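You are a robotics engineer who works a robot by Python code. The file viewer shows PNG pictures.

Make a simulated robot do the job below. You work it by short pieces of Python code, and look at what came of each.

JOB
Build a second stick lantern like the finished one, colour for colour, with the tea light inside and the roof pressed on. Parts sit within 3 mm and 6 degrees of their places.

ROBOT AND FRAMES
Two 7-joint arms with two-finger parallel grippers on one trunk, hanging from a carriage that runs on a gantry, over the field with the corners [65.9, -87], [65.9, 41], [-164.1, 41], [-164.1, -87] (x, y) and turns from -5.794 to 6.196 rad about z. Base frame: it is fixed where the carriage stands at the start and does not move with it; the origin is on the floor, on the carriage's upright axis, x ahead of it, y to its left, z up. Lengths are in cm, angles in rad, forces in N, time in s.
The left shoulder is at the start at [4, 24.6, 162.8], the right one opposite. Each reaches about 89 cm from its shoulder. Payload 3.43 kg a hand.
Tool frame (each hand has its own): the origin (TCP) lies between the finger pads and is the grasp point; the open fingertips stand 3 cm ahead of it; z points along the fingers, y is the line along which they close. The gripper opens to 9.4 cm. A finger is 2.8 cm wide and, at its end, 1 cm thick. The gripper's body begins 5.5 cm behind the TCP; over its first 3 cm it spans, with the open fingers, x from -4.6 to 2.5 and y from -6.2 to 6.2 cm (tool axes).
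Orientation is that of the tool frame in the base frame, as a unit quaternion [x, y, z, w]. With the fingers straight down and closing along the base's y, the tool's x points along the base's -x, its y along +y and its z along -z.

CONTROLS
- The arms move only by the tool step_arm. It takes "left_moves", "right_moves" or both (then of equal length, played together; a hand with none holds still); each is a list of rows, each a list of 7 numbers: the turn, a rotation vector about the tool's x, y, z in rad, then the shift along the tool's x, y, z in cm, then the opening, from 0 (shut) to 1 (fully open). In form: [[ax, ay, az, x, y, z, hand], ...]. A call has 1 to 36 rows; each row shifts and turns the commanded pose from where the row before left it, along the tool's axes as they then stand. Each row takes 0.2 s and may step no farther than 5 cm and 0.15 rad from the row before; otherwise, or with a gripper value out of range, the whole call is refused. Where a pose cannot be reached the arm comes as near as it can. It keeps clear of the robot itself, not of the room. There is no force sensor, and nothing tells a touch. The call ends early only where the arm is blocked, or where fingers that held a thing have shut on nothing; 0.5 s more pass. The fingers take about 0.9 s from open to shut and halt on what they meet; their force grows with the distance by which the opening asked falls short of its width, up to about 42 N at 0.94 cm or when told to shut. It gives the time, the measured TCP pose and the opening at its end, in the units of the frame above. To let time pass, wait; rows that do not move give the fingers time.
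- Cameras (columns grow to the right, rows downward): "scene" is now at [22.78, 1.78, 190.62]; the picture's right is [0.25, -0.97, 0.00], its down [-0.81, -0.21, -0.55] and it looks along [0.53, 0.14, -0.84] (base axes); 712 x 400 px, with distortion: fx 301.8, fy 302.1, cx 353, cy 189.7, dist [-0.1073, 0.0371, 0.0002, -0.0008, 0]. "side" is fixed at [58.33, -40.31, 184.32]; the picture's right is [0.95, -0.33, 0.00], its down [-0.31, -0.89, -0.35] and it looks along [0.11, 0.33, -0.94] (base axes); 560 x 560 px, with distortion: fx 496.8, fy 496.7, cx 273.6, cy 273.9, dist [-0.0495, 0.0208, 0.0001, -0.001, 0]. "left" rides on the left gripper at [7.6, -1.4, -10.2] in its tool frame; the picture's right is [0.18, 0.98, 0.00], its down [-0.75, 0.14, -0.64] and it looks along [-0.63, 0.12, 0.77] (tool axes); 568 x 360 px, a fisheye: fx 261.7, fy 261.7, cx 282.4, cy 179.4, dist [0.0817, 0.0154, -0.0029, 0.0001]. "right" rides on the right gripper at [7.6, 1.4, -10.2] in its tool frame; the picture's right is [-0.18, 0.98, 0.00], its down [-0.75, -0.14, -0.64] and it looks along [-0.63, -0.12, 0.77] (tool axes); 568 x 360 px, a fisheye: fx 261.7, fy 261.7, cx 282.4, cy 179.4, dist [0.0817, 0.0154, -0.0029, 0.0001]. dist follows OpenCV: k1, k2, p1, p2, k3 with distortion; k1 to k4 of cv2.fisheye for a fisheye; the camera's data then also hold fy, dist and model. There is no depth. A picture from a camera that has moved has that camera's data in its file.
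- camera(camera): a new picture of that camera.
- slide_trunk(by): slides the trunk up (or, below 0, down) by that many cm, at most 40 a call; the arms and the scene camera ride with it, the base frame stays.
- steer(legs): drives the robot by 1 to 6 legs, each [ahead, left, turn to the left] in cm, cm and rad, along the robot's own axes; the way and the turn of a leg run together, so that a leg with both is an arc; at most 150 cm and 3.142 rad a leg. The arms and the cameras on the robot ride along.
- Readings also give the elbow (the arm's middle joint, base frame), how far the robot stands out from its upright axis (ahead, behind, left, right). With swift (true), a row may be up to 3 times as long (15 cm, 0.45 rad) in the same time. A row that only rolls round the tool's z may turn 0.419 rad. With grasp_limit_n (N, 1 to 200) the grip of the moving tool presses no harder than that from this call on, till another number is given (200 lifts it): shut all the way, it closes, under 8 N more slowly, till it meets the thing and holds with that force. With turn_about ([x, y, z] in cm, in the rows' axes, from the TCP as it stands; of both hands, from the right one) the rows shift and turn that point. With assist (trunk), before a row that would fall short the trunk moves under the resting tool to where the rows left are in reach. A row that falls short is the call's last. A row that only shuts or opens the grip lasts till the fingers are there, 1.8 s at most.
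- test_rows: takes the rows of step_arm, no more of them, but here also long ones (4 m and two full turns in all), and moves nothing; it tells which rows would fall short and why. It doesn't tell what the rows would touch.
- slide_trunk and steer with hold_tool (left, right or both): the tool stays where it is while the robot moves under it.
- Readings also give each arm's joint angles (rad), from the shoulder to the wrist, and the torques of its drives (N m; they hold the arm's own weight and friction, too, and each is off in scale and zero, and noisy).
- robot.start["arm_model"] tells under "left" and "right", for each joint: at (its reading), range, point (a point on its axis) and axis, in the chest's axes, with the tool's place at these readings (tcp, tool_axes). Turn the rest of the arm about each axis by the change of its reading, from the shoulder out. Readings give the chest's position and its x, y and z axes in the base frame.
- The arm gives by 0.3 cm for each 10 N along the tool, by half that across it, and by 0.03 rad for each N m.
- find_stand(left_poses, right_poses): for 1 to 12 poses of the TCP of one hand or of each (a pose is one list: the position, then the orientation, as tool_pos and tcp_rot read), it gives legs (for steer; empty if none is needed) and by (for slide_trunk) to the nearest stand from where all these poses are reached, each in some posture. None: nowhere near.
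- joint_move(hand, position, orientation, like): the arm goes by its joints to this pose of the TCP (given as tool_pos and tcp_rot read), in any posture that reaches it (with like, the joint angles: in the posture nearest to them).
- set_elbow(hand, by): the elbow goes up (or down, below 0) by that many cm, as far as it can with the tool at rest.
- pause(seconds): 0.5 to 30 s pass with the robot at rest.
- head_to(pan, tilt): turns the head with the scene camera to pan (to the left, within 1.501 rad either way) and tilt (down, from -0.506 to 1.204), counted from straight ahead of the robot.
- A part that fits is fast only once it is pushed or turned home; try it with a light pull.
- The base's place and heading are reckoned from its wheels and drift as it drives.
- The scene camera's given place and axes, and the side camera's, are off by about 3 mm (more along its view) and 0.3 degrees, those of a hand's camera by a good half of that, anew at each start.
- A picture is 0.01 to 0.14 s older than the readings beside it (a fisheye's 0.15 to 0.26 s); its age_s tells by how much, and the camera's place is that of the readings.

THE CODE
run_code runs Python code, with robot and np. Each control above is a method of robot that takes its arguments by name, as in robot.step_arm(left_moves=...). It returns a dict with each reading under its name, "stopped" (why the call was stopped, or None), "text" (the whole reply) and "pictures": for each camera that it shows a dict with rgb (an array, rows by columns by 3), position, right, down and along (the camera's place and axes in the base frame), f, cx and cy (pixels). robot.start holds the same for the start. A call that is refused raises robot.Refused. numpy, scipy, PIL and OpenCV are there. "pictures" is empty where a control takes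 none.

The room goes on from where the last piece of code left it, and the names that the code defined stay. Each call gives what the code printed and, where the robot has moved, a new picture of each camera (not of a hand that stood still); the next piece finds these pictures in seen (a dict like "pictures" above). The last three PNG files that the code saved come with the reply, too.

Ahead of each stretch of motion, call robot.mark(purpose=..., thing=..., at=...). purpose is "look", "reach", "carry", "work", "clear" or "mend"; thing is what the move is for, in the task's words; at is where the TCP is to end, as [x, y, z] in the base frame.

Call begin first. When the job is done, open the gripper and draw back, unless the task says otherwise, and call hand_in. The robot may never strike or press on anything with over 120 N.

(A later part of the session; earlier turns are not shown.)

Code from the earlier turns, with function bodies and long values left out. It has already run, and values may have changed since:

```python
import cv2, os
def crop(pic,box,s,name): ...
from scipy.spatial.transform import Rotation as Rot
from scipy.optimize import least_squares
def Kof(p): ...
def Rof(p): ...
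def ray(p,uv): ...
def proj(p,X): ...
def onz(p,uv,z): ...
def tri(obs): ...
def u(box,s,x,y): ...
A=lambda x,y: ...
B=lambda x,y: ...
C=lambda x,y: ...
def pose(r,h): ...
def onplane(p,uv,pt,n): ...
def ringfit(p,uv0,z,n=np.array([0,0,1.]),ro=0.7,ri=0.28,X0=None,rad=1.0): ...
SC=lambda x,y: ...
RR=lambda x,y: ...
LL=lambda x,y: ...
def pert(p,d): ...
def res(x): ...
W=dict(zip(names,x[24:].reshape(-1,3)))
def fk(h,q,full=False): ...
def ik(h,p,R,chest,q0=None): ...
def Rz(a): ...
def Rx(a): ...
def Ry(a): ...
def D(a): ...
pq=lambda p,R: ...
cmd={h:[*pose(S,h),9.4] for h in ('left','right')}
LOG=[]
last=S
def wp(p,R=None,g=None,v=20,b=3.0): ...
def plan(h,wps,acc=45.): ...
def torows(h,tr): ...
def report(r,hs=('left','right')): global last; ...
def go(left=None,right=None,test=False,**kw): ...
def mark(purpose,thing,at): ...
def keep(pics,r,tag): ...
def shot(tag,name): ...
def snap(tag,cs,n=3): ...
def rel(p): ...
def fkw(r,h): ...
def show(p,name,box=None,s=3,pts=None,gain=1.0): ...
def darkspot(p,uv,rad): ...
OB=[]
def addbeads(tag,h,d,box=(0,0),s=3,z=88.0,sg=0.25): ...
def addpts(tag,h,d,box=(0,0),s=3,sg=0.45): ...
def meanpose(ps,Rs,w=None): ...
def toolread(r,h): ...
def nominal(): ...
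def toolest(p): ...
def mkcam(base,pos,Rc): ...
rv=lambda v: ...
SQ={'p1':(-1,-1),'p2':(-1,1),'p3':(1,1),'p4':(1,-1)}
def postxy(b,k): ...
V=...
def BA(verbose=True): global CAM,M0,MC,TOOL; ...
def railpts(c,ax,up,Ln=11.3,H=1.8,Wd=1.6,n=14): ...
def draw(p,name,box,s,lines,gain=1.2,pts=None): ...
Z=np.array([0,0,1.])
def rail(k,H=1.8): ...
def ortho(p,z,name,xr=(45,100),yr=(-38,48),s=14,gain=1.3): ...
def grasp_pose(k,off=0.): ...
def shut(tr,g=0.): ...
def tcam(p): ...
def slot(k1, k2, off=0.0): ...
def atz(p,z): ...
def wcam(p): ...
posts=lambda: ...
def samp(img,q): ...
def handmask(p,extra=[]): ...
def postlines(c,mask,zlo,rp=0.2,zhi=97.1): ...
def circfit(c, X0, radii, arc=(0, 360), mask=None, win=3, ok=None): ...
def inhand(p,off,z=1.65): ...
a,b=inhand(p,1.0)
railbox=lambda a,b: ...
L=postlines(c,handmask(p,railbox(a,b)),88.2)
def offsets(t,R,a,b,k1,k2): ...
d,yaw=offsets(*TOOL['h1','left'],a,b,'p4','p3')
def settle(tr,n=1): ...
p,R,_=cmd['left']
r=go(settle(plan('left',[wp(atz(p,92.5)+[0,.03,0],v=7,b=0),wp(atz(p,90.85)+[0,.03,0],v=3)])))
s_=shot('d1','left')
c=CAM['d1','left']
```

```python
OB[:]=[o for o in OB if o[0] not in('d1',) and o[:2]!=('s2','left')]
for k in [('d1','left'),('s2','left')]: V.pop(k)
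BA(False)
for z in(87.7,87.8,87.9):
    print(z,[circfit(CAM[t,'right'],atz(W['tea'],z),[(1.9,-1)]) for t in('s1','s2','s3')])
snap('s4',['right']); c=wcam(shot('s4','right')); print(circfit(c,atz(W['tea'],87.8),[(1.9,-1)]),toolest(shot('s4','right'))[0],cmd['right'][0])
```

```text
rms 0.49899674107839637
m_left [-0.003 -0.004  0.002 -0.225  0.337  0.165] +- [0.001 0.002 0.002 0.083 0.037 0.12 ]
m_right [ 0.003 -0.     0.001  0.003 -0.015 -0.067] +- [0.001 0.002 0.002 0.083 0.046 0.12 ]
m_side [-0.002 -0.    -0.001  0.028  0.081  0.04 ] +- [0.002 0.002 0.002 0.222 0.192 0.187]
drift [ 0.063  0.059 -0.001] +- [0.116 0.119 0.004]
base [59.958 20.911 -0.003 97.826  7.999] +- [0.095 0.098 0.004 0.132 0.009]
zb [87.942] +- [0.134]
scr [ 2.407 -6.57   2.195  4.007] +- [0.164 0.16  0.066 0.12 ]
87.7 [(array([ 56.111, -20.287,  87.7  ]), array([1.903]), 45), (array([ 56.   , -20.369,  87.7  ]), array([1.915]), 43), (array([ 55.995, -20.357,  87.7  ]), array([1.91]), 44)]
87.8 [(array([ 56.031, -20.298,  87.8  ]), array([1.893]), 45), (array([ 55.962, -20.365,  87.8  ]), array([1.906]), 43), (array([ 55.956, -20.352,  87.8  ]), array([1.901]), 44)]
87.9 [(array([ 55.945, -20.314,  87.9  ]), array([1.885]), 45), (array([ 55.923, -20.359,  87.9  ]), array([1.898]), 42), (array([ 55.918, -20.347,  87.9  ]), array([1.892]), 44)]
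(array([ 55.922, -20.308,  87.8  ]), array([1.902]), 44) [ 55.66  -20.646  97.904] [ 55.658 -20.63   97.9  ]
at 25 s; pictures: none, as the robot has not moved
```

```python
pt=np.array([55.93,-20.33,89.9]); mark('reach','tea light',pt)
p,R,_=cmd['left']
tr=shut(plan('right',[wp(pt+Z*3.5,D(0),5.6,b=1.5),wp(pt,v=8)]))
r=go([[p+Z*.08,R,2.6]],tr,grasp_limit_n=15)
snap('g2',['left','right'])
c=wcam(shot('g2','left')); show(c,'a.png',(220,0,550,270),4,{k:proj(c,W[k]) for k in W if k[0] in 'ckp'}|{'_a':proj(tcam(s_),a),'_b':proj(tcam(s_),b)},1.3)
```

```text
t 28.3 stopped None chest [35.82, 5.63, 147.94]
  left [63.94 19.8  90.85] err [ 0.013 -0.009 -0.08 ] rot [ 0.001 -0.004 -0.002] gap 2.67 q [-0.31  0.13 -0.53  1.85  0.76 -1.49  1.36]
  right [ 55.97 -20.32  89.96] err [0.04 0.01 0.06] rot [ 0.004 -0.002 -0.004] gap 3.61 q [-0.67 -0.05  0.06  2.03  0.01 -1.36 -0.09]
at 28 s; pictures: scene, right, left, side, a.png
```

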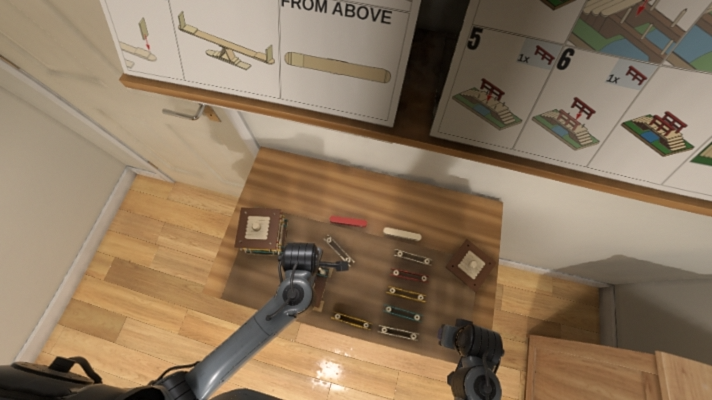

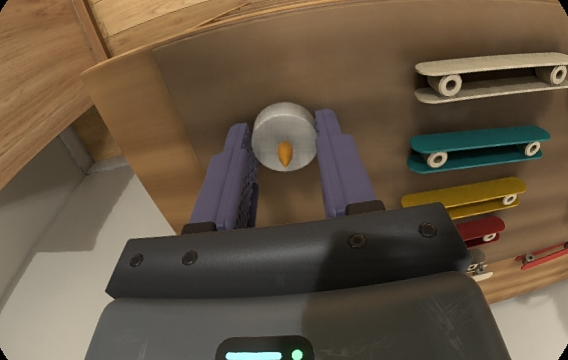

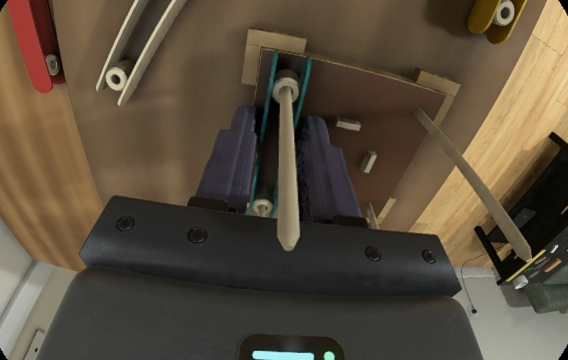

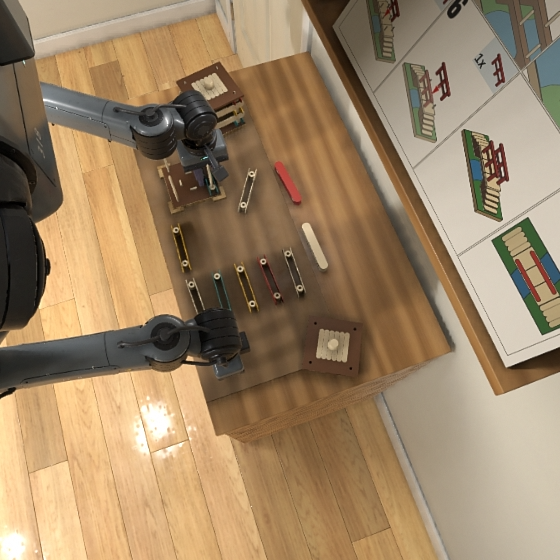

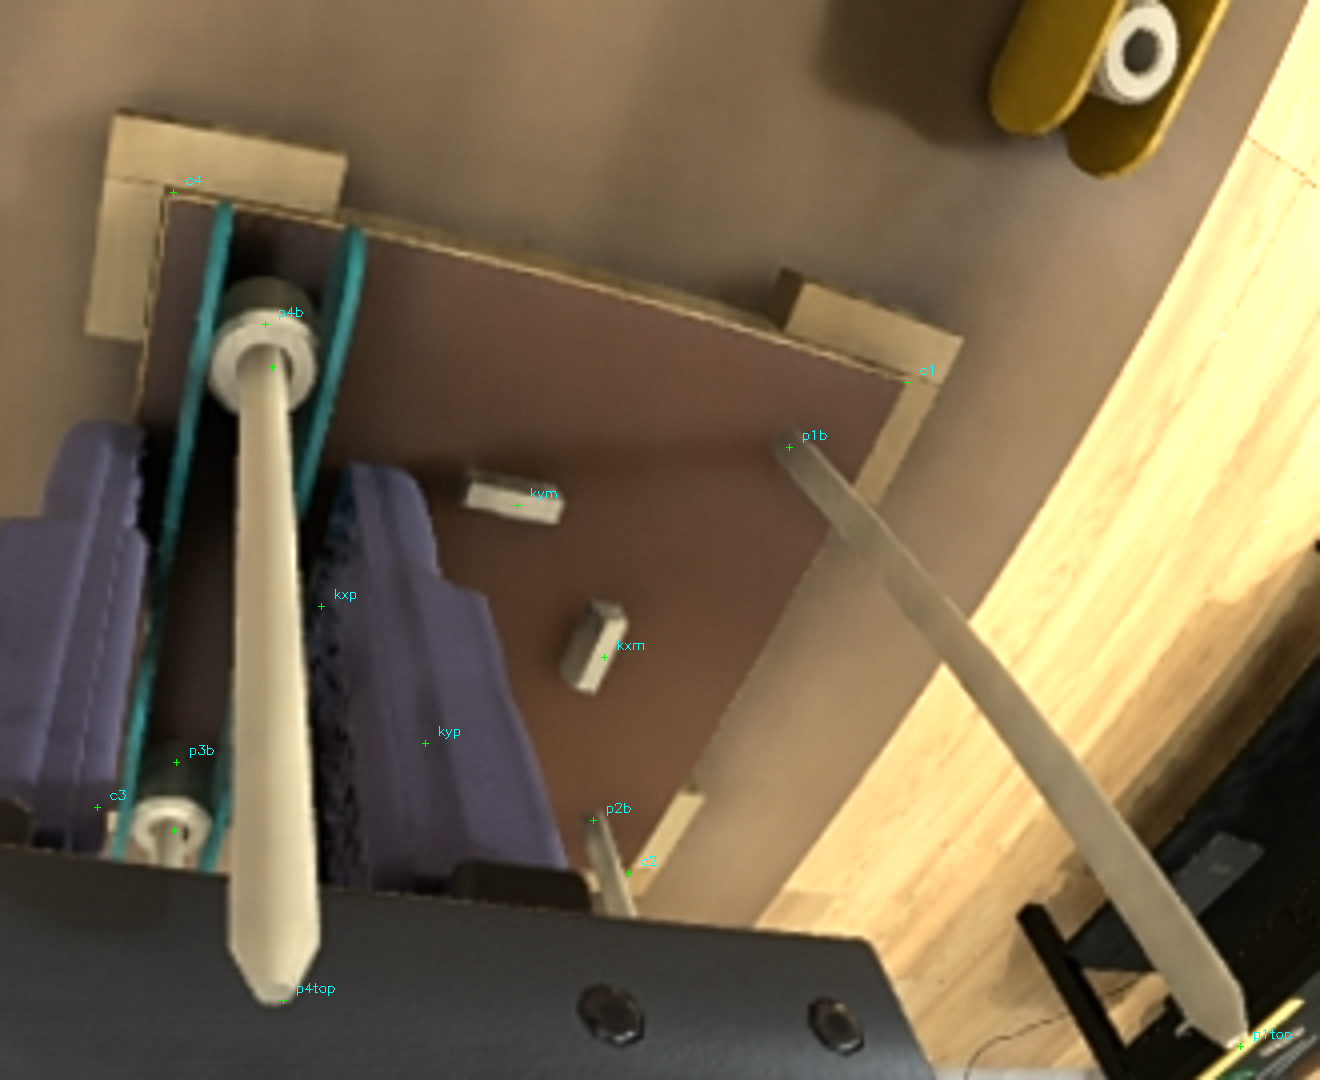

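```python
addpts('g2','left',dict(c4=(170,195),c1=(908,381),kym=(514,503),kxm=(603,655)),(220,0),4,.5)
addpts('g2','left',dict(p1line=(800,457),p2line=(600,830),p4top=(276,991),p1top=(1233,1036),p3line=(171,858)),(220,0),4,.6)
addbeads('g2','left',dict(n3a=(116,79),y1a=(504,12)),(0,0),1)
addbeads('g2','right',dict(n1b=(450,84),t2b=(437,159),t2a=(534,148),y2a=(510,199)),(0,0),1)
BA(False)
p,R,_=cmd['left']; g,Rg=grasp_pose('t2',1.05); g[2]=89.5
mark('reach','second teal stick rail',g)
tl=shut(plan('left',[wp(atz(p,94),v=8,b=0),wp(atz(p,104),b=2.2),wp(atz(g,99)+[0,1.0,0],Rg,3.4,b=6),wp(g+Z*3,b=1.5),wp(g,v=7)]))
tr=plan('right',[wp(pt+Z*8,b=5),wp([58,-30,100])])
go(tl,tr,test=True)
```

```text
g2 left n3a [-0.664 -0.028] [0.292 0.624]
g2 left y1a [0.841 0.528] [0.314 0.616]
g2 right n1b [0.529 0.695] [0.291 0.619]
g2 right t2b [ 0.583 -0.072] [0.294 0.628]
g2 right t2a [-1.143  0.028] [0.3   0.629]
g2 right y2a [-0.299 -0.227] [0.284 0.633]
rms 0.5073853216001195
m_left [-0.003 -0.004  0.002 -0.227  0.336  0.158] +- [0.001 0.002 0.002 0.074 0.036 0.119]
m_right [ 0.003 -0.     0.001  0.013  0.    -0.064] +- [0.001 0.002 0.002 0.074 0.044 0.119]
m_side [-0.003 -0.001 -0.001  0.012  0.116  0.031] +- [0.002 0.002 0.002 0.221 0.193 0.186]
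drift [ 0.044  0.074 -0.001] +- [0.103 0.104 0.003]
base [59.963 20.92  -0.001 97.772  8.001] +- [0.079 0.081 0.003 0.126 0.009]
zb [87.965] +- [0.129]
scr [ 2.398 -6.576  2.195  4.008] +- [0.164 0.157 0.064 0.116]
  outlier ('s0', 'scene', 'n2b') [-0.259  0.504]
18 every row is in reach
at 28 s; pictures: scene, side
```

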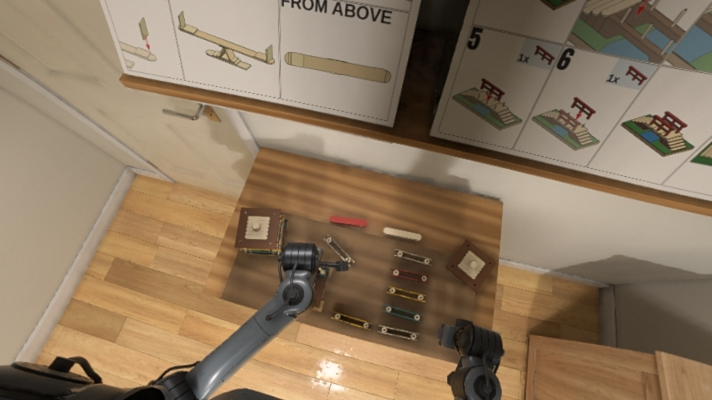

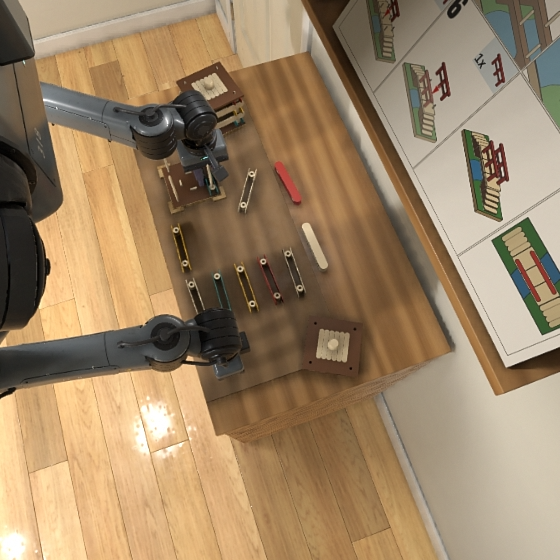

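```python
def obst():
    pts=[np.linspace(W[k+'b'],W[k+'top'],22) for k in SQ]
    mc=np.array([70.0,36.0]); Rm=Rz(12)[:2,:2]
    pts.append(np.array([[*(mc+Rm@[x,y]),z] for x in np.linspace(-5.7,5.7,12) for y in np.linspace(-5.7,5.7,12) for z in(91,94,97.3)]+[[*mc,99.5]]))
    return np.concatenate(pts)
def hboxes(g):
    g=g/2
    return [((-1.4,1.4),sorted((s*g,s*(g+t))),z) for s in(-1,1) for t,z in((1.0,(1,3)),(1.6,(-6,1)))]+[((-2.5,2.5),(-5.2,5.2),(-13,-5.6)),((-4.6,-2.5),(-1.8,1.8),(-10,-6)),((6,10),(-3.5,3.5),(-14,-8.7))]
def clearance(h,tr,extra=[],gmin=1.6):
    O=obst(); T=[cmd[h]]+tr; out=[]
    for i in range(len(tr)):
        best=99
        for t in np.linspace(0,1,7):
            p=T[i][0]*(1-t)+T[i+1][0]*t; R=T[i][1]@rv(t*Rot.from_matrix(T[i][1].T@T[i+1][1]).as_rotvec())
            at=lambda s:np.array([np.interp(s,range(len(T)),[a[0][k] for a in T]) for k in range(3)])
            for pp in(p,np.mean([at(i+t+d) for d in(-.8,-.4,0,.4,.8)],0)):
                X=(O-pp)@R
                for b in hboxes(max(T[i][2],gmin))+extra:
                    b=np.array(b); best=min(best,np.linalg.norm(np.maximum(0,np.maximum(b[:,0]-X,X-b[:,1])),axis=1).min()-.2)
        out.append(best)
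    print(h,'clearance',np.round(out,1)); return np.array(out)
cl=clearance('left',tl); print(np.round([t[0] for t in tl],1))
if cl.min()>0.1 and cl[4:].min()>0.7: r=go(tl,tr); snap('g3',['left'],1); a,b=inhand(shot('g3','left'),1.0)
```

```text
left clearance [ 0.2  0.2  1.   1.8  1.4  1.4  2.1  2.9  6.1  9.7 13.4 16.  18.3 19.6 20.1 20.2 20.2 20.2]
[[ 63.9  19.8  91.8]
 [ 63.9  19.8  93.3]
 [ 63.9  19.8  95.1]
 [ 63.9  19.8  98.4]
 [ 63.9  19.8 102.3]
 [ 63.3  16.8 103.4]
 [ 62.6  13.1 102.8]
 [ 61.9   9.4 102.1]
 [ 61.2   5.7 101.4]
 [ 60.5   2.  100.7]
 [ 59.7  -1.7 100. ]
 [ 59.1  -5.2  98.8]
 [ 58.7  -7.6  95.9]
 [ 58.7  -8.   93.1]
 [ 58.7  -8.1  91.7]
 [ 58.7  -8.1  90.3]
 [ 58.7  -8.1  89.5]
 [ 58.7  -8.1  89.5]]
t 34.2 stopped None chest [35.82, 5.63, 147.98]
  left [58.66 -8.07 89.39] err [-0.029  0.026 -0.11 ] rot [-0.    -0.003  0.005] gap 1.68 q [ 0.01 -0.14 -1.15  1.34  0.49 -1.46  2.21]
  right [ 58.13 -29.87 100.26] err [0.13 0.13 0.26] rot [ 0.004 -0.002 -0.004] gap 3.61 q [-0.52 -0.19  0.37  2.25  0.23 -1.71 -0.64]
in hand [ 3.075 -0.012  1.304] [-4.925 -0.061  1.304] radii [0.3   0.632] [0.298 0.621]
at 34 s; pictures: scene, right, left, side
```

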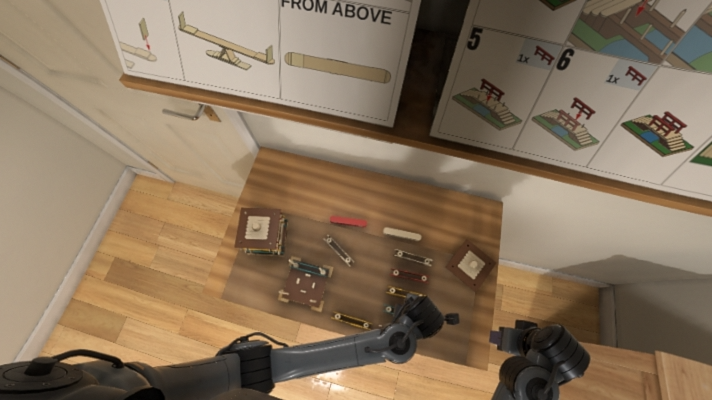

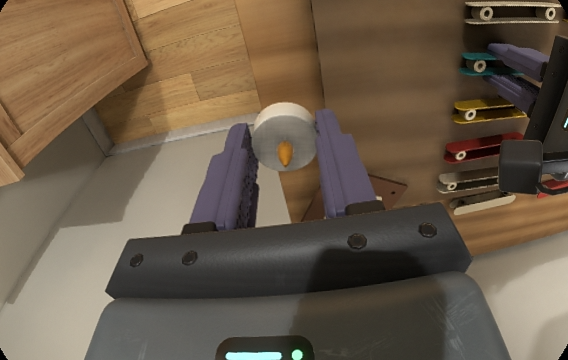

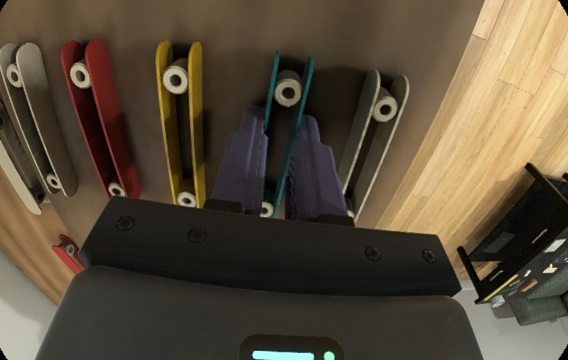

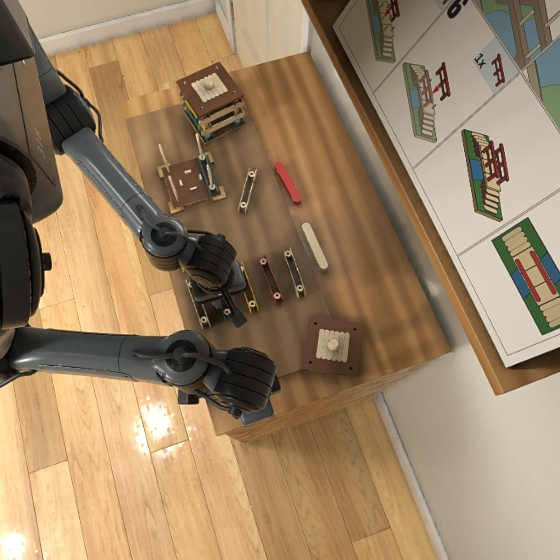

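```python
def railext(a,b): return [((b[0]-1.7,a[0]+1.7),(-.85,.85),(a[2],a[2]+1.8))]
def carry(k1,k2,a,b,thing,zseat,via=None,bias=(-.04,-.07,.03),run=True):
    q,R=slot(k1,k2,4-a[0]); q=atz(q,W['p1top'][2]+0.8+a[2]+1.8)+bias; p=cmd['left'][0]
    mark('carry',thing,atz(q,zseat+a[2]+1.8))
    tl=settle(plan('left',(via or [wp(atz(p,103),b=8)])+[wp(q,R)]),3)
    cl=clearance('left',tl,railext(a,b))
    t=robot.test_rows(left_moves=torows('left',tl))['text']; print(t)
    if cl.min()>0.45 and 'every row is in reach' in t and run: return go(tl)
def hover_view(tag,off,zlo,box=(130,0,450,230),s=5,h='left'):
    global a,b,L
    snap(tag,[h]); p=shot(tag,h); a,b=inhand(p,off,a[2]); c=wcam(p); L=postlines(c,handmask(p,railbox(a,b)),zlo)
    show(c,'a.png',box,s,{f'_{i}':l[1] for i,l in enumerate(L)}|{'_a':proj(tcam(p),a),'_b':proj(tcam(p),b)},1.2)
    print({k:np.round((proj(c,W[k])-box[:2]+.5)*s-.5).tolist() for k in W if k[0] in 'ck' and k!='knob' or k.endswith('top')})
r=carry('p1','p2',a,b,'second teal stick rail',87.3)
hover_view('h2',4-a[0],88.2); offsets(*toolest(shot('h2','left')),a,b,'p1','p2')
```

```text
left clearance [18.3 18.3 17.9 16.4 13.4  9.6  5.8  2.1  1.   0.8  0.7  0.6  0.6  0.6  0.6]
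every row is in reach
t 37.3 stopped None chest [35.83, 5.63, 147.91]
  left [ 55.77  19.99 101.89] err [-0.152  0.062  0.184] rot [ 0.003 -0.     0.001] gap 1.68 q [-0.23  0.61 -0.96  2.33  0.78 -1.75  1.87]
in hand [ 3.063 -0.024  1.332] [-4.937 -0.063  1.332] radii [0.292 0.621] [0.296 0.633]
{'p1top': [765.0, 368.0], 'p2top': [664.0, 910.0], 'p3top': [125.0, 834.0], 'p4top': [65.0, 281.0], 'c1': [860.0, 130.0], 'c2': [750.0, 651.0], 'c3': [254.0, 579.0], 'c4': [250.0, 44.0], 'kxm': [637.0, 395.0], 'kym': [527.0, 258.0], 'kyp': [504.0, 489.0], 'kxp': [394.0, 360.0]}
p1 tip - hole [ 0.229 -0.035 -0.93 ]
p2 tip - hole [ 0.197 -0.033 -0.956]
shift [ 0.217 -0.034  0.   ] yaw 0.004041579342365003
at 37 s; pictures: scene, left, side, a.png
```

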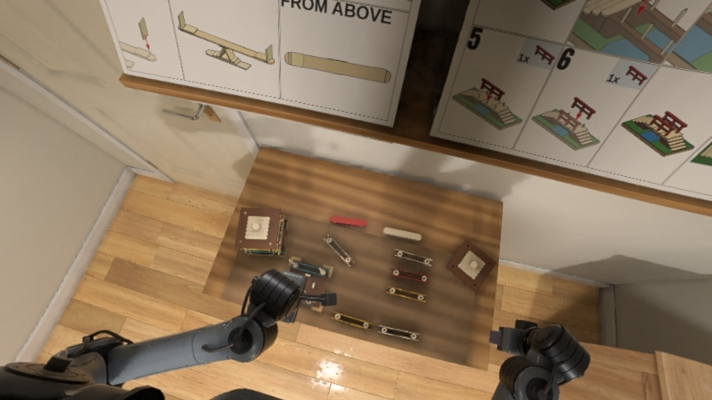

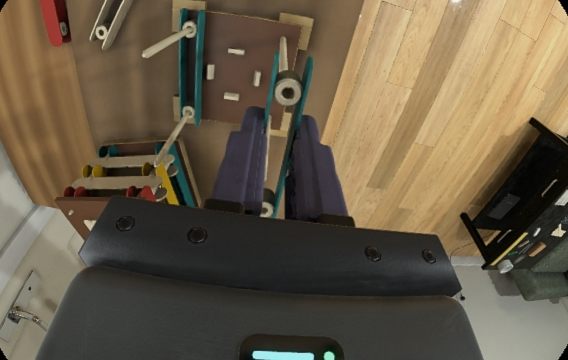

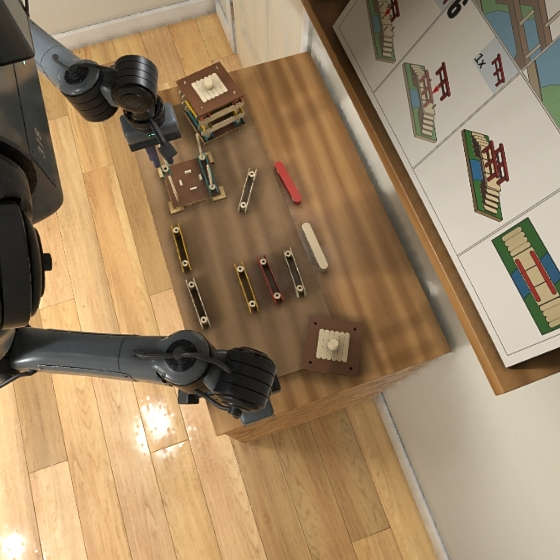

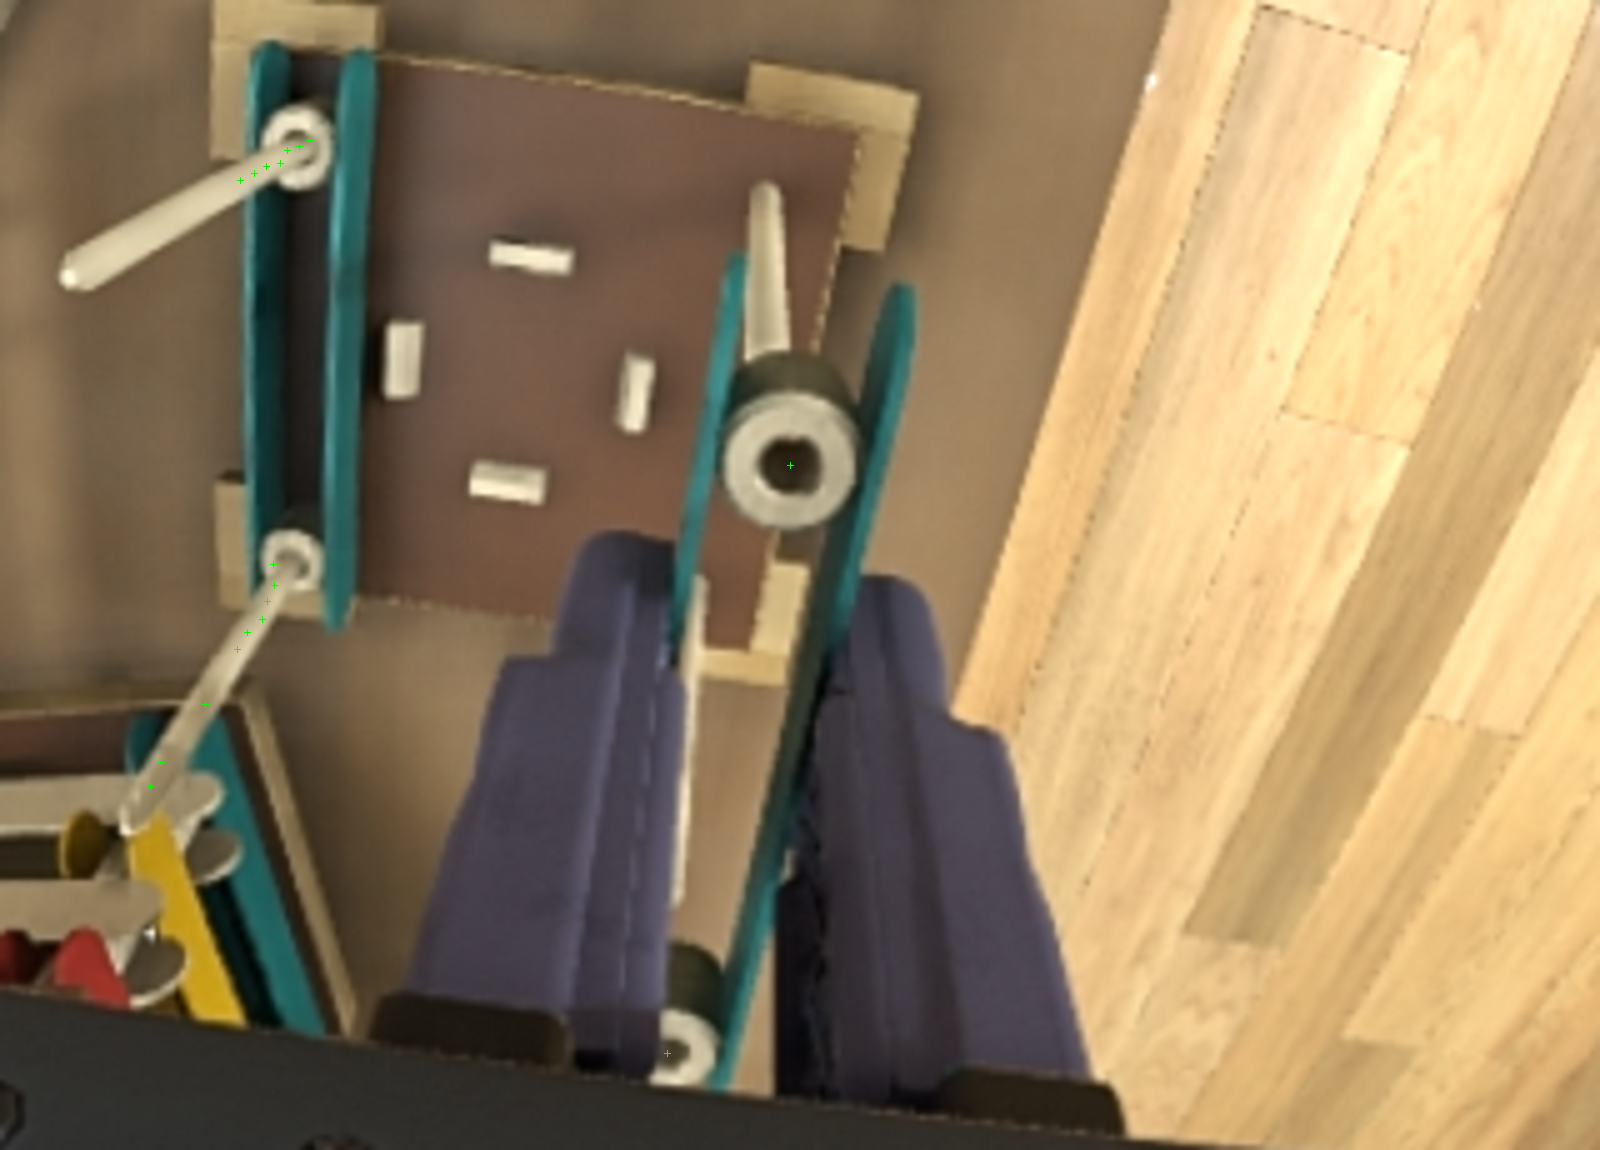

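```python
addpts('h2','left',dict(p4top=(69,276),p3top=(127,828)),(130,0),5,.3)
addpts('h2','left',[('c1',(862,130)),('c2',(751,650)),('kxm',(637,394)),('kym',(531,259)),('kyp',(507,488)),('kxp',(397,361)),('p1line',(767,340)),('p1line',(765,200)),('p4line',(150,230))],(130,0),5,.4)
addbeads('h2','left',dict(n3a=(101,32)),(0,0),1)
addbeads('g3','left',dict(n1b=(385,109),y2b=(176,79),r1b=(79,75),n2b=(14,75)),(0,0),1,sg=.35)
BA(False); print(V['h2','left'],V['g3','left'])
d,yaw=offsets(*TOOL['h2','left'],a,b,'p1','p2')
```

```text
h2 left n3a [-0.051  0.228] [0.288 0.663]
g3 left n1b [-0.022  0.371] [0.294 0.614]
g3 left y2b [-0.863  1.096] [0.294 0.624]
g3 left r1b [0.807 0.706] [0.301 0.634]
g3 left n2b [0.177 1.105] [0.289 0.647]
rms 0.5058035055352825
m_left [-0.003 -0.003  0.003 -0.237  0.334  0.144] +- [0.001 0.002 0.002 0.07  0.035 0.118]
m_right [ 0.003 -0.     0.001  0.001 -0.004 -0.064] +- [0.001 0.002 0.002 0.07  0.044 0.118]
m_side [-0.002 -0.001 -0.001  0.01   0.102  0.008] +- [0.002 0.002 0.002 0.22  0.191 0.185]
drift [ 0.047  0.067 -0.001] +- [0.099 0.099 0.003]
base [59.967 20.909 -0.001 97.761  8.002] +- [0.07  0.078 0.003 0.124 0.008]
zb [87.951] +- [0.127]
scr [ 2.404 -6.588  2.188  3.994] +- [0.164 0.155 0.062 0.114]
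  outlier ('s0', 'scene', 'n2b') [-0.279  0.521]
[-0.004 -0.002 -0.002 -0.008  0.041  0.079] [-0.    -0.    -0.003  0.012 -0.006  0.03 ]
p1 tip - hole [ 0.231 -0.072 -1.034]
p2 tip - hole [ 0.19  -0.07  -1.031]
shift [ 0.216 -0.071  0.   ] yaw 0.005111178583247369
at 37 s; pictures: none, as the robot has not moved
```

```python
def solvepose(p,ob):
    h=p['name']; t0,R0=toolest(p); ra=[Rof(p)@ray(p,o[3]) for o in ob]
    def f(v):
        t=t0+v[3:]; R=rv(v[:3])@R0; c=mkcam(p,t+R@MC[h][0],MC[h][1]@R.T); r=[v[:3]/.003,v[3:]/.09]
        for o,q in zip(ob,ra):
            if o[2].endswith('line'):
                d=Rof(c).T@q; n=np.array([-d[1],d[0]])/np.hypot(d[0],d[1]); w=W[o[2][:2]+'top'][:2]-c['position'][:2]
                r.append([(n@w)/(np.linalg.norm(w)/np.hypot(d[0],d[1]))*c['f']/o[4]])
            else: r.append((proj(c,W[o[2]])-o[3])/o[4])
        return np.concatenate(r)
    s=least_squares(f,np.zeros(6),loss='soft_l1',f_scale=1.5,x_scale='jac'); print('pose corr',s.x,'res',np.round(s.fun[6:],1))
    return t0+s.x[3:],rv(s.x[:3])@R0
def track(t0,t1,h='left'):
    p0,p1=shot(t0,h),shot(t1,h); ob=[o for o in OB if o[:2]==(t0,h) and not o[2].endswith('line')]
    c0,c1=wcam(p0),wcam(p1); q0=np.float32([o[3] for o in ob]); q1=np.float32([o[3]+proj(c1,W[o[2]])-proj(c0,W[o[2]]) for o in ob])
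    g=lambda p:np.asarray(p['rgb']).mean(2).astype(np.uint8)
    q,st,_=cv2.calcOpticalFlowPyrLK(g(p0),g(p1),q0,q1.copy(),winSize=(9,9),maxLevel=0,flags=cv2.OPTFLOW_USE_INITIAL_FLOW)
    return solvepose(p1,[(t1,h,o[2],x,o[4]*1.3) for o,x,y,s in zip(ob,q,q1,st) if s and np.linalg.norm(x-y)<4])
def nudge(d,yaw,dz,h='left'):
    p,R,_=cmd[h]; return go(**{h:settle(plan(h,[wp(p+d-Z*dz,rv([0,0,yaw])@R,v=2)]),2)})
r=nudge(d*0.85,0.003,0.6); snap('k2',['left'])
d,yaw=offsets(*track('h2','k2'),a,b,'p1','p2')
```

```text
t 38.2 stopped None chest [35.82, 5.63, 147.91]
  left [ 55.88  19.76 101.2 ] err [-0.225 -0.107  0.094] rot [ 0.003  0.    -0.002] gap 1.68 q [-0.24  0.59 -0.95  2.3   0.8  -1.74  1.85]
pose corr [-0.001 -0.001 -0.001  0.013  0.112  0.16 ] res [ 0.1  0.4 -0.2  1.2 -0.5 -0.5 -1.1  0.2 -0.1 -1.1  2.   0.4  0.1 -0.5]
p1 tip - hole [-0.033  0.015 -0.394]
p2 tip - hole [-0.056  0.016 -0.409]
shift [-0.042  0.015  0.   ] yaw 0.0028882144748117945
at 38 s; pictures: scene, left, side
```

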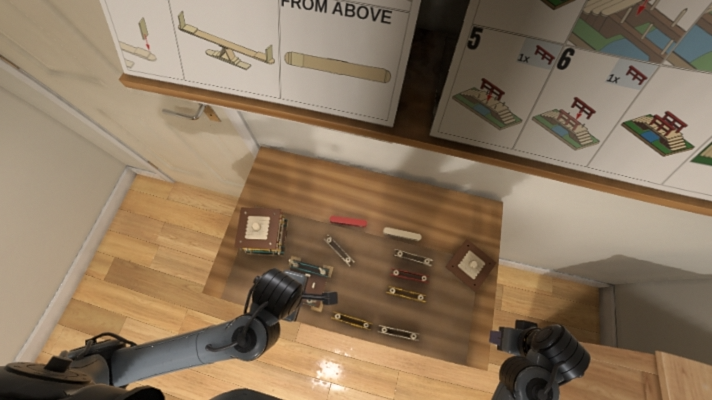

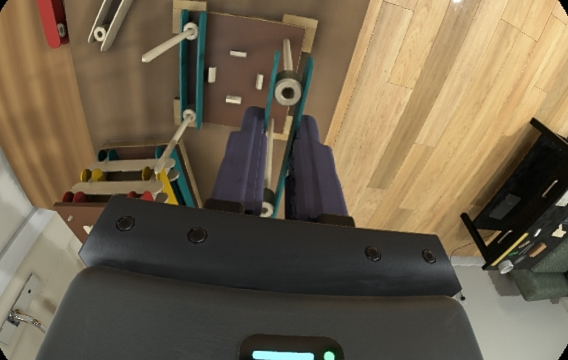

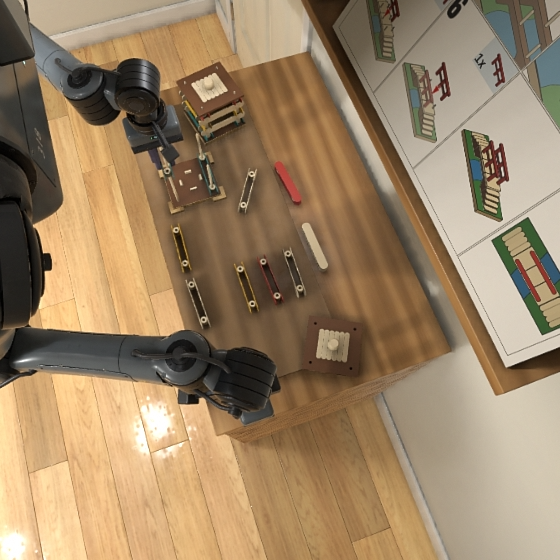

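```python
def thread(d,yaw,zend,tag,dz=1.5,dbot=(0,0,0)):
    p,R,_=cmd['left']; p=p+d; R=rv([0,0,yaw])@R
    go(plan('left',[wp(p-Z*.25,R,v=2,b=0.1),wp(p-Z*dz,v=2.5)]))
    snap(tag,['left'],1); a2,b2=inhand(shot(tag,'left'),4-a[0],a[2]); c=tcam(shot(tag,'left'))
    sh=[np.linalg.norm(proj(c,x)-proj(c,y)) for x,y in((a,a2),(b,b2))]; ez=pose(last,'left')[0][2]-cmd['left'][0][2]; print('shift px',sh,'ez',ez)
    if max(sh)>1.2 or ez>0.4: print('NOT ON'); return False
    go(plan('left',[wp(atz(p,zend+1.2)+dbot,v=7,b=0),wp(atz(p,zend)+dbot,v=3)])); return True
thread(d*.8,0,91.0,'i2',dbot=np.array([-.04,0,0]))
```

```text
t 39.3 stopped None chest [35.82, 5.63, 147.91]
  left [55.96 19.89 99.7 ] err [-0.112  0.01   0.094] rot [ 0.003  0.    -0.002] gap 1.68 q [-0.27  0.56 -0.92  2.26  0.81 -1.7   1.8 ]
in hand [ 3.073 -0.012  1.324] [-4.927 -0.068  1.324] radii [0.302 0.631] [0.299 0.629]
shift px [np.float64(0.31307509742374773), np.float64(0.06665268927066095)] ez 0.09363383457532848
t 41.2 stopped None chest [35.82, 5.62, 147.91]
  left [56.08 19.8  91.03] err [ 0.048 -0.08   0.03 ] rot [ 0.003  0.    -0.002] gap 1.68 q [-0.48  0.24 -0.63  1.99  0.79 -1.42  1.45]
at 41 s; pictures: scene, left, side
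```

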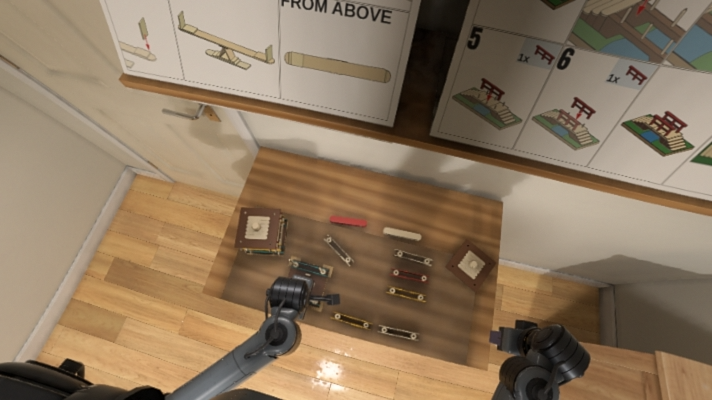

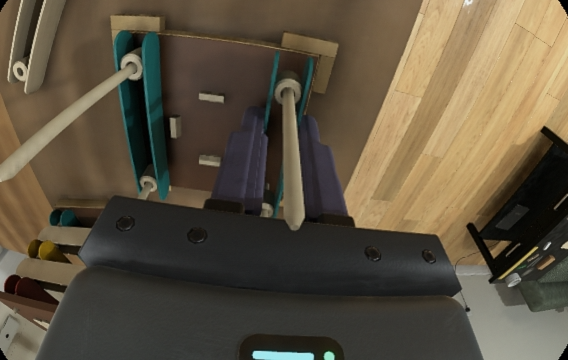

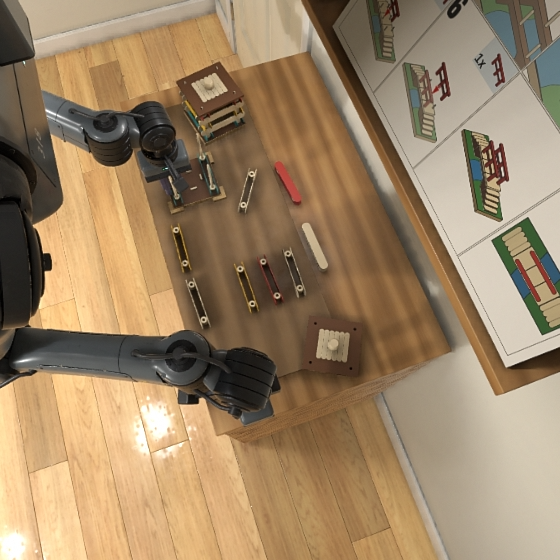

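```python
p,R,_=cmd['left']; mark('clear','second teal stick rail',[58,41,103])
go([[p,R,2.6]])
tl=plan('left',[wp(atz(p,94),v=8,b=0),wp(atz(p,103.6),b=2.0),wp([58,41,103],D(60),3.4)])
cl=clearance('left',tl); t=robot.test_rows(left_moves=torows('left',tl))['text']; print(t)
assert 'every row' in t and cl[3:].min()>.7
go(tl)
ctr=atz(V['base'][:2],94.0); mark('carry','tea light',atz(ctr,91.1))
tr=settle(plan('right',[wp(atz(ctr,103),b=7),wp(ctr,v=12)]),3)
cl=clearance('right',tr,[((-1.9,1.9),(-1.9,1.9),(2,3.9))]); t=robot.test_rows(right_moves=torows('right',tr))['text']; print(t)
assert 'every row' in t and cl.min()>.7
go(None,tr); snap('h3',['right']); p=shot('h3','right'); c=wcam(p)
show(c,'a.png',(160,0,420,240),5,{k:proj(c,W[k]) for k in W if k[0] in 'ckp'},1.2)
```

```text
t 42.0 stopped None chest [35.82, 5.63, 147.91]
  left [56.08 19.8  91.03] err [ 0.048 -0.08   0.03 ] rot [ 0.003  0.    -0.002] gap 2.61 q [-0.48  0.24 -0.63  1.99  0.79 -1.42  1.45]
left clearance [0.2 0.2 1.1 1.8 1.8 2.2 2.4 2.7 4.8 4.  3.4 3.3]
every row is in reach
t 44.9 stopped None chest [35.82, 5.63, 147.97]
  left [ 58.01  41.08 102.95] err [ 0.01  0.08 -0.05] rot [0.    0.    0.002] gap 3.24 q [-0.56  0.33 -0.03  2.29  1.14 -1.86  0.14]
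right clearance [40.9 38.5 35.  31.3 27.6 23.9 20.5 17.2 13.7  9.9  6.1  2.7  1.8  1.8  1.9  2.5  2.8  2.2  2.2  2.2  2.2]
every row is in reach
t 49.1 stopped None chest [35.82, 5.63, 147.97]
  right [59.89 20.78 93.96] err [-0.077 -0.129 -0.04 ] rot [ 0.004 -0.002 -0.004] gap 3.61 q [ 0.07 -0.14 -1.11  1.44  0.04 -1.6   1.07]
at 49 s; pictures: scene, right, left, side, a.png
```

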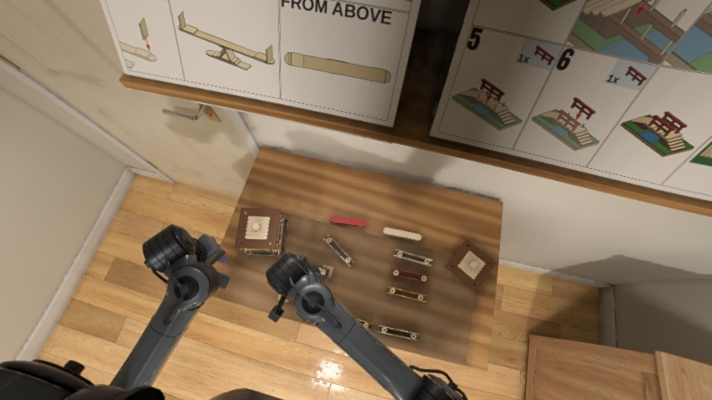

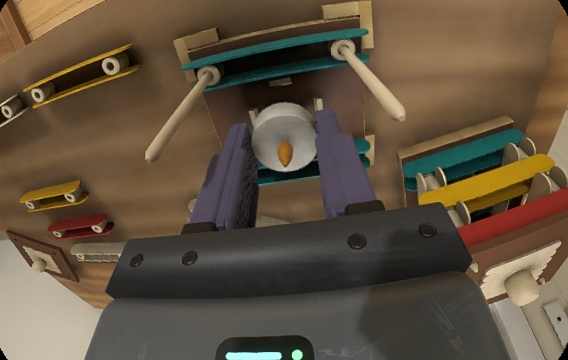

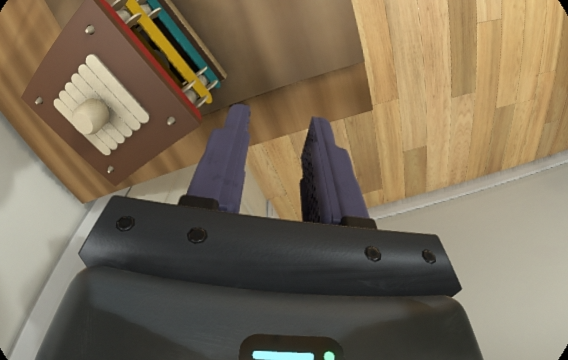

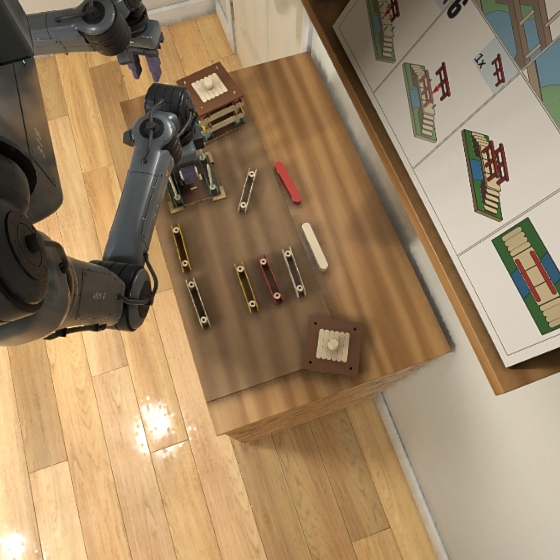

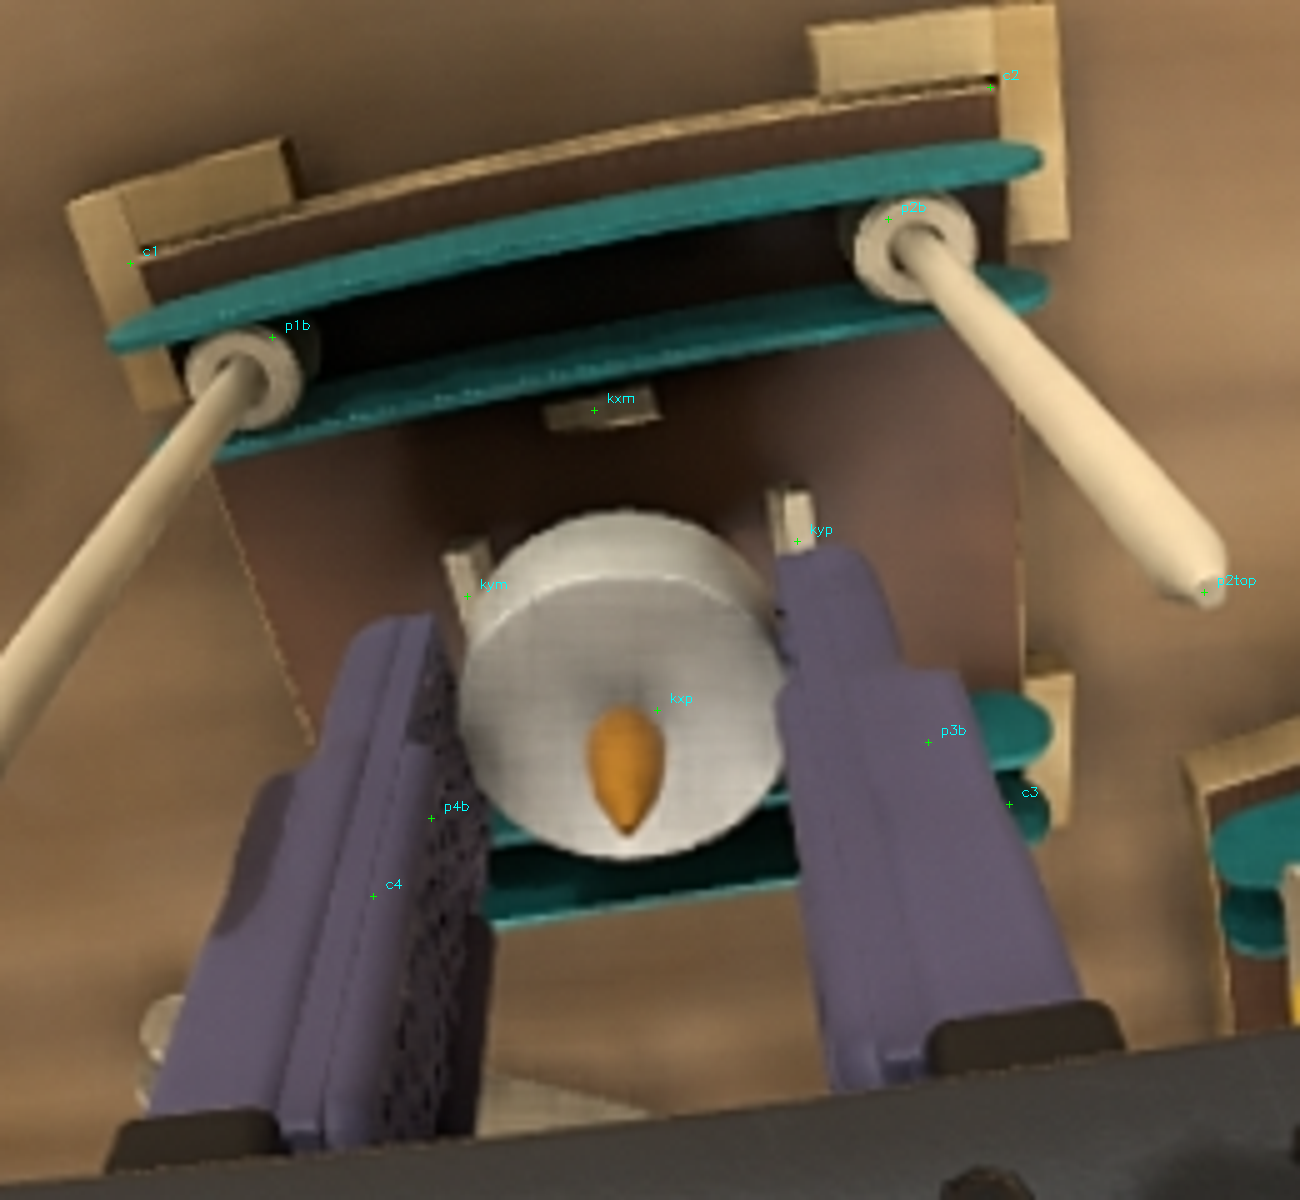

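```python
addpts('h3','right',[('p2top',(1211,594)),('c1',(135,264)),('c2',(997,86)),('kxm',(602,412)),('p1line',(220,398)),('p1line',(30,671)),('p2line',(945,278))],(160,0),5,.45)
addbeads('h3','right',dict(y1a=(112,66),y1b=(39,95),n1a=(8,111)),(0,0),1,sg=.35)
show(c,'a.png',(130,120,190,180),12,{k:proj(c,W[k]) for k in W if k[0] in 'ckp'},1.2)
BA(False); print(V['h3','right'])
X,rr_,n=circfit(tcam(p),[0,0,2.07],[(1.9,0)],arc=(130,235)); print(X,rr_,n)
X,rr_,n=circfit(tcam(shot('g2','right')),[0,0,2.07],[(1.9,0)]); print(X,rr_,n)
t,R=TOOL['h3','right']; e=atz(V['base'][:2],87.3)-(t+R@(X+[0,0,1.75])); print(t,e)
draw(tcam(p),'b.png',(230,80,340,190),8,[X+1.9*np.c_[np.cos(np.linspace(0,6.3,50)),np.sin(np.linspace(0,6.3,50)),np.zeros(50)]+[0,0,z] for z in(0,1.75)])
```

```text
h3 right y1a [-2.179 -0.097] [0.291 0.632]
h3 right y1b [-2.123 -0.174] [0.284 0.613]
h3 right n1a [-1.85   0.411] [0.28  0.592]
rms 0.5157395393768276
m_left [-0.003 -0.004  0.003 -0.249  0.335  0.138] +- [0.001 0.002 0.002 0.062 0.034 0.117]
m_right [ 0.003 -0.     0.001  0.018 -0.009 -0.053] +- [0.001 0.002 0.002 0.061 0.042 0.117]
m_side [-0.002 -0.001 -0.001  0.009  0.092  0.02 ] +- [0.002 0.002 0.002 0.219 0.19  0.184]
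drift [ 0.042  0.081 -0.001] +- [0.089 0.097 0.003]
base [59.968 20.917 -0.002 97.768  8.003] +- [0.063 0.067 0.003 0.122 0.008]
zb [87.949] +- [0.125]
scr [ 2.394 -6.588  2.192  4.002] +- [0.163 0.152 0.06  0.11 ]
  outlier ('h3', 'right', 'p1line') [1.275]
  outlier ('s0', 'scene', 'n2b') [-0.278  0.519]
[-0.002 -0.     0.001 -0.006 -0.032  0.009]
[-0.021 -0.006  2.07 ] [1.9] 14
[-0.052 -0.012  2.07 ] [1.859] 41
[59.924 20.773 93.973] [-0.017  0.155 -2.853]
at 49 s; pictures: a.png, b.png
```

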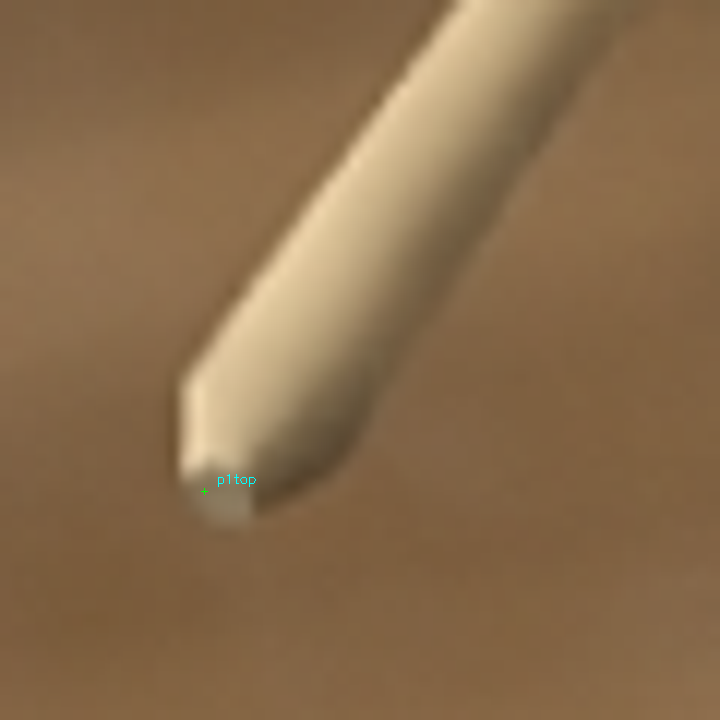

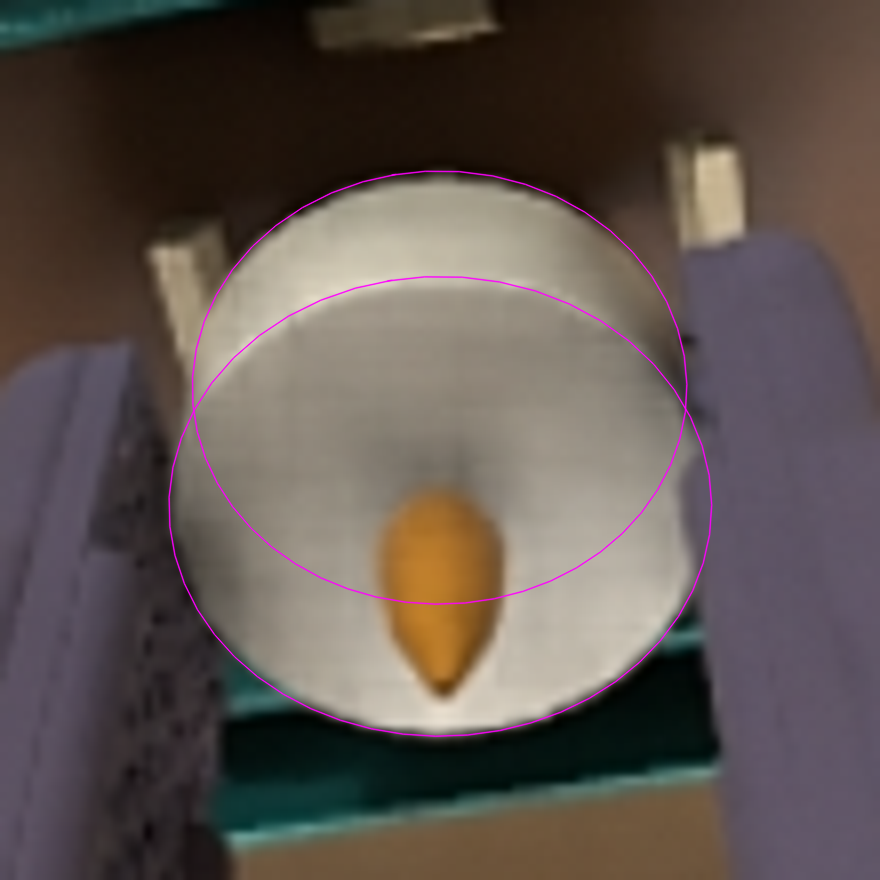

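```python
addpts('h3','right',[('p1top',(218,492))],(130,120),12,.35)
p,R,_=cmd['right']; q=p+[-.03,.12,0]
r=go(None,plan('right',[wp(q-Z*1.5,v=5,b=.5),wp(q-Z*2.9,v=2.5)]))
assert abs(pose(r,'right')[0][2]-cmd['right'][0][2])<.3
mark('clear','tea light',atz(q,102))
r=go(None,[[cmd['right'][0],R,4.8]])
snap('d3',['right']); p=shot('d3','right'); c=wcam(p)
print(circfit(c,atz(V['base'][:2],89.05),[(1.88,0)]))
show(c,'a.png',(160,0,420,240),5,{k:proj(c,W[k]) for k in W if k[0] in 'ckp'},1.2)
```

```text
t 49.8 stopped None chest [35.82, 5.63, 147.97]
  right [59.9  20.95 92.83] err [-0.037 -0.079  1.73 ] rot [ 0.004 -0.002 -0.004] gap 3.61 q [ 0.07 -0.15 -1.11  1.4   0.04 -1.57  1.07]
Traceback (most recent call last):
  File "code34", line 5, in <module>
    assert abs(pose(r,'right')[0][2]-cmd['right'][0][2])<.3
           ^^^^^^^^^^^^^^^^^^^^^^^^^^^^^^^^^^^^^^^^^^^^^^^^
AssertionError
at 50 s; pictures: scene, right, side
```

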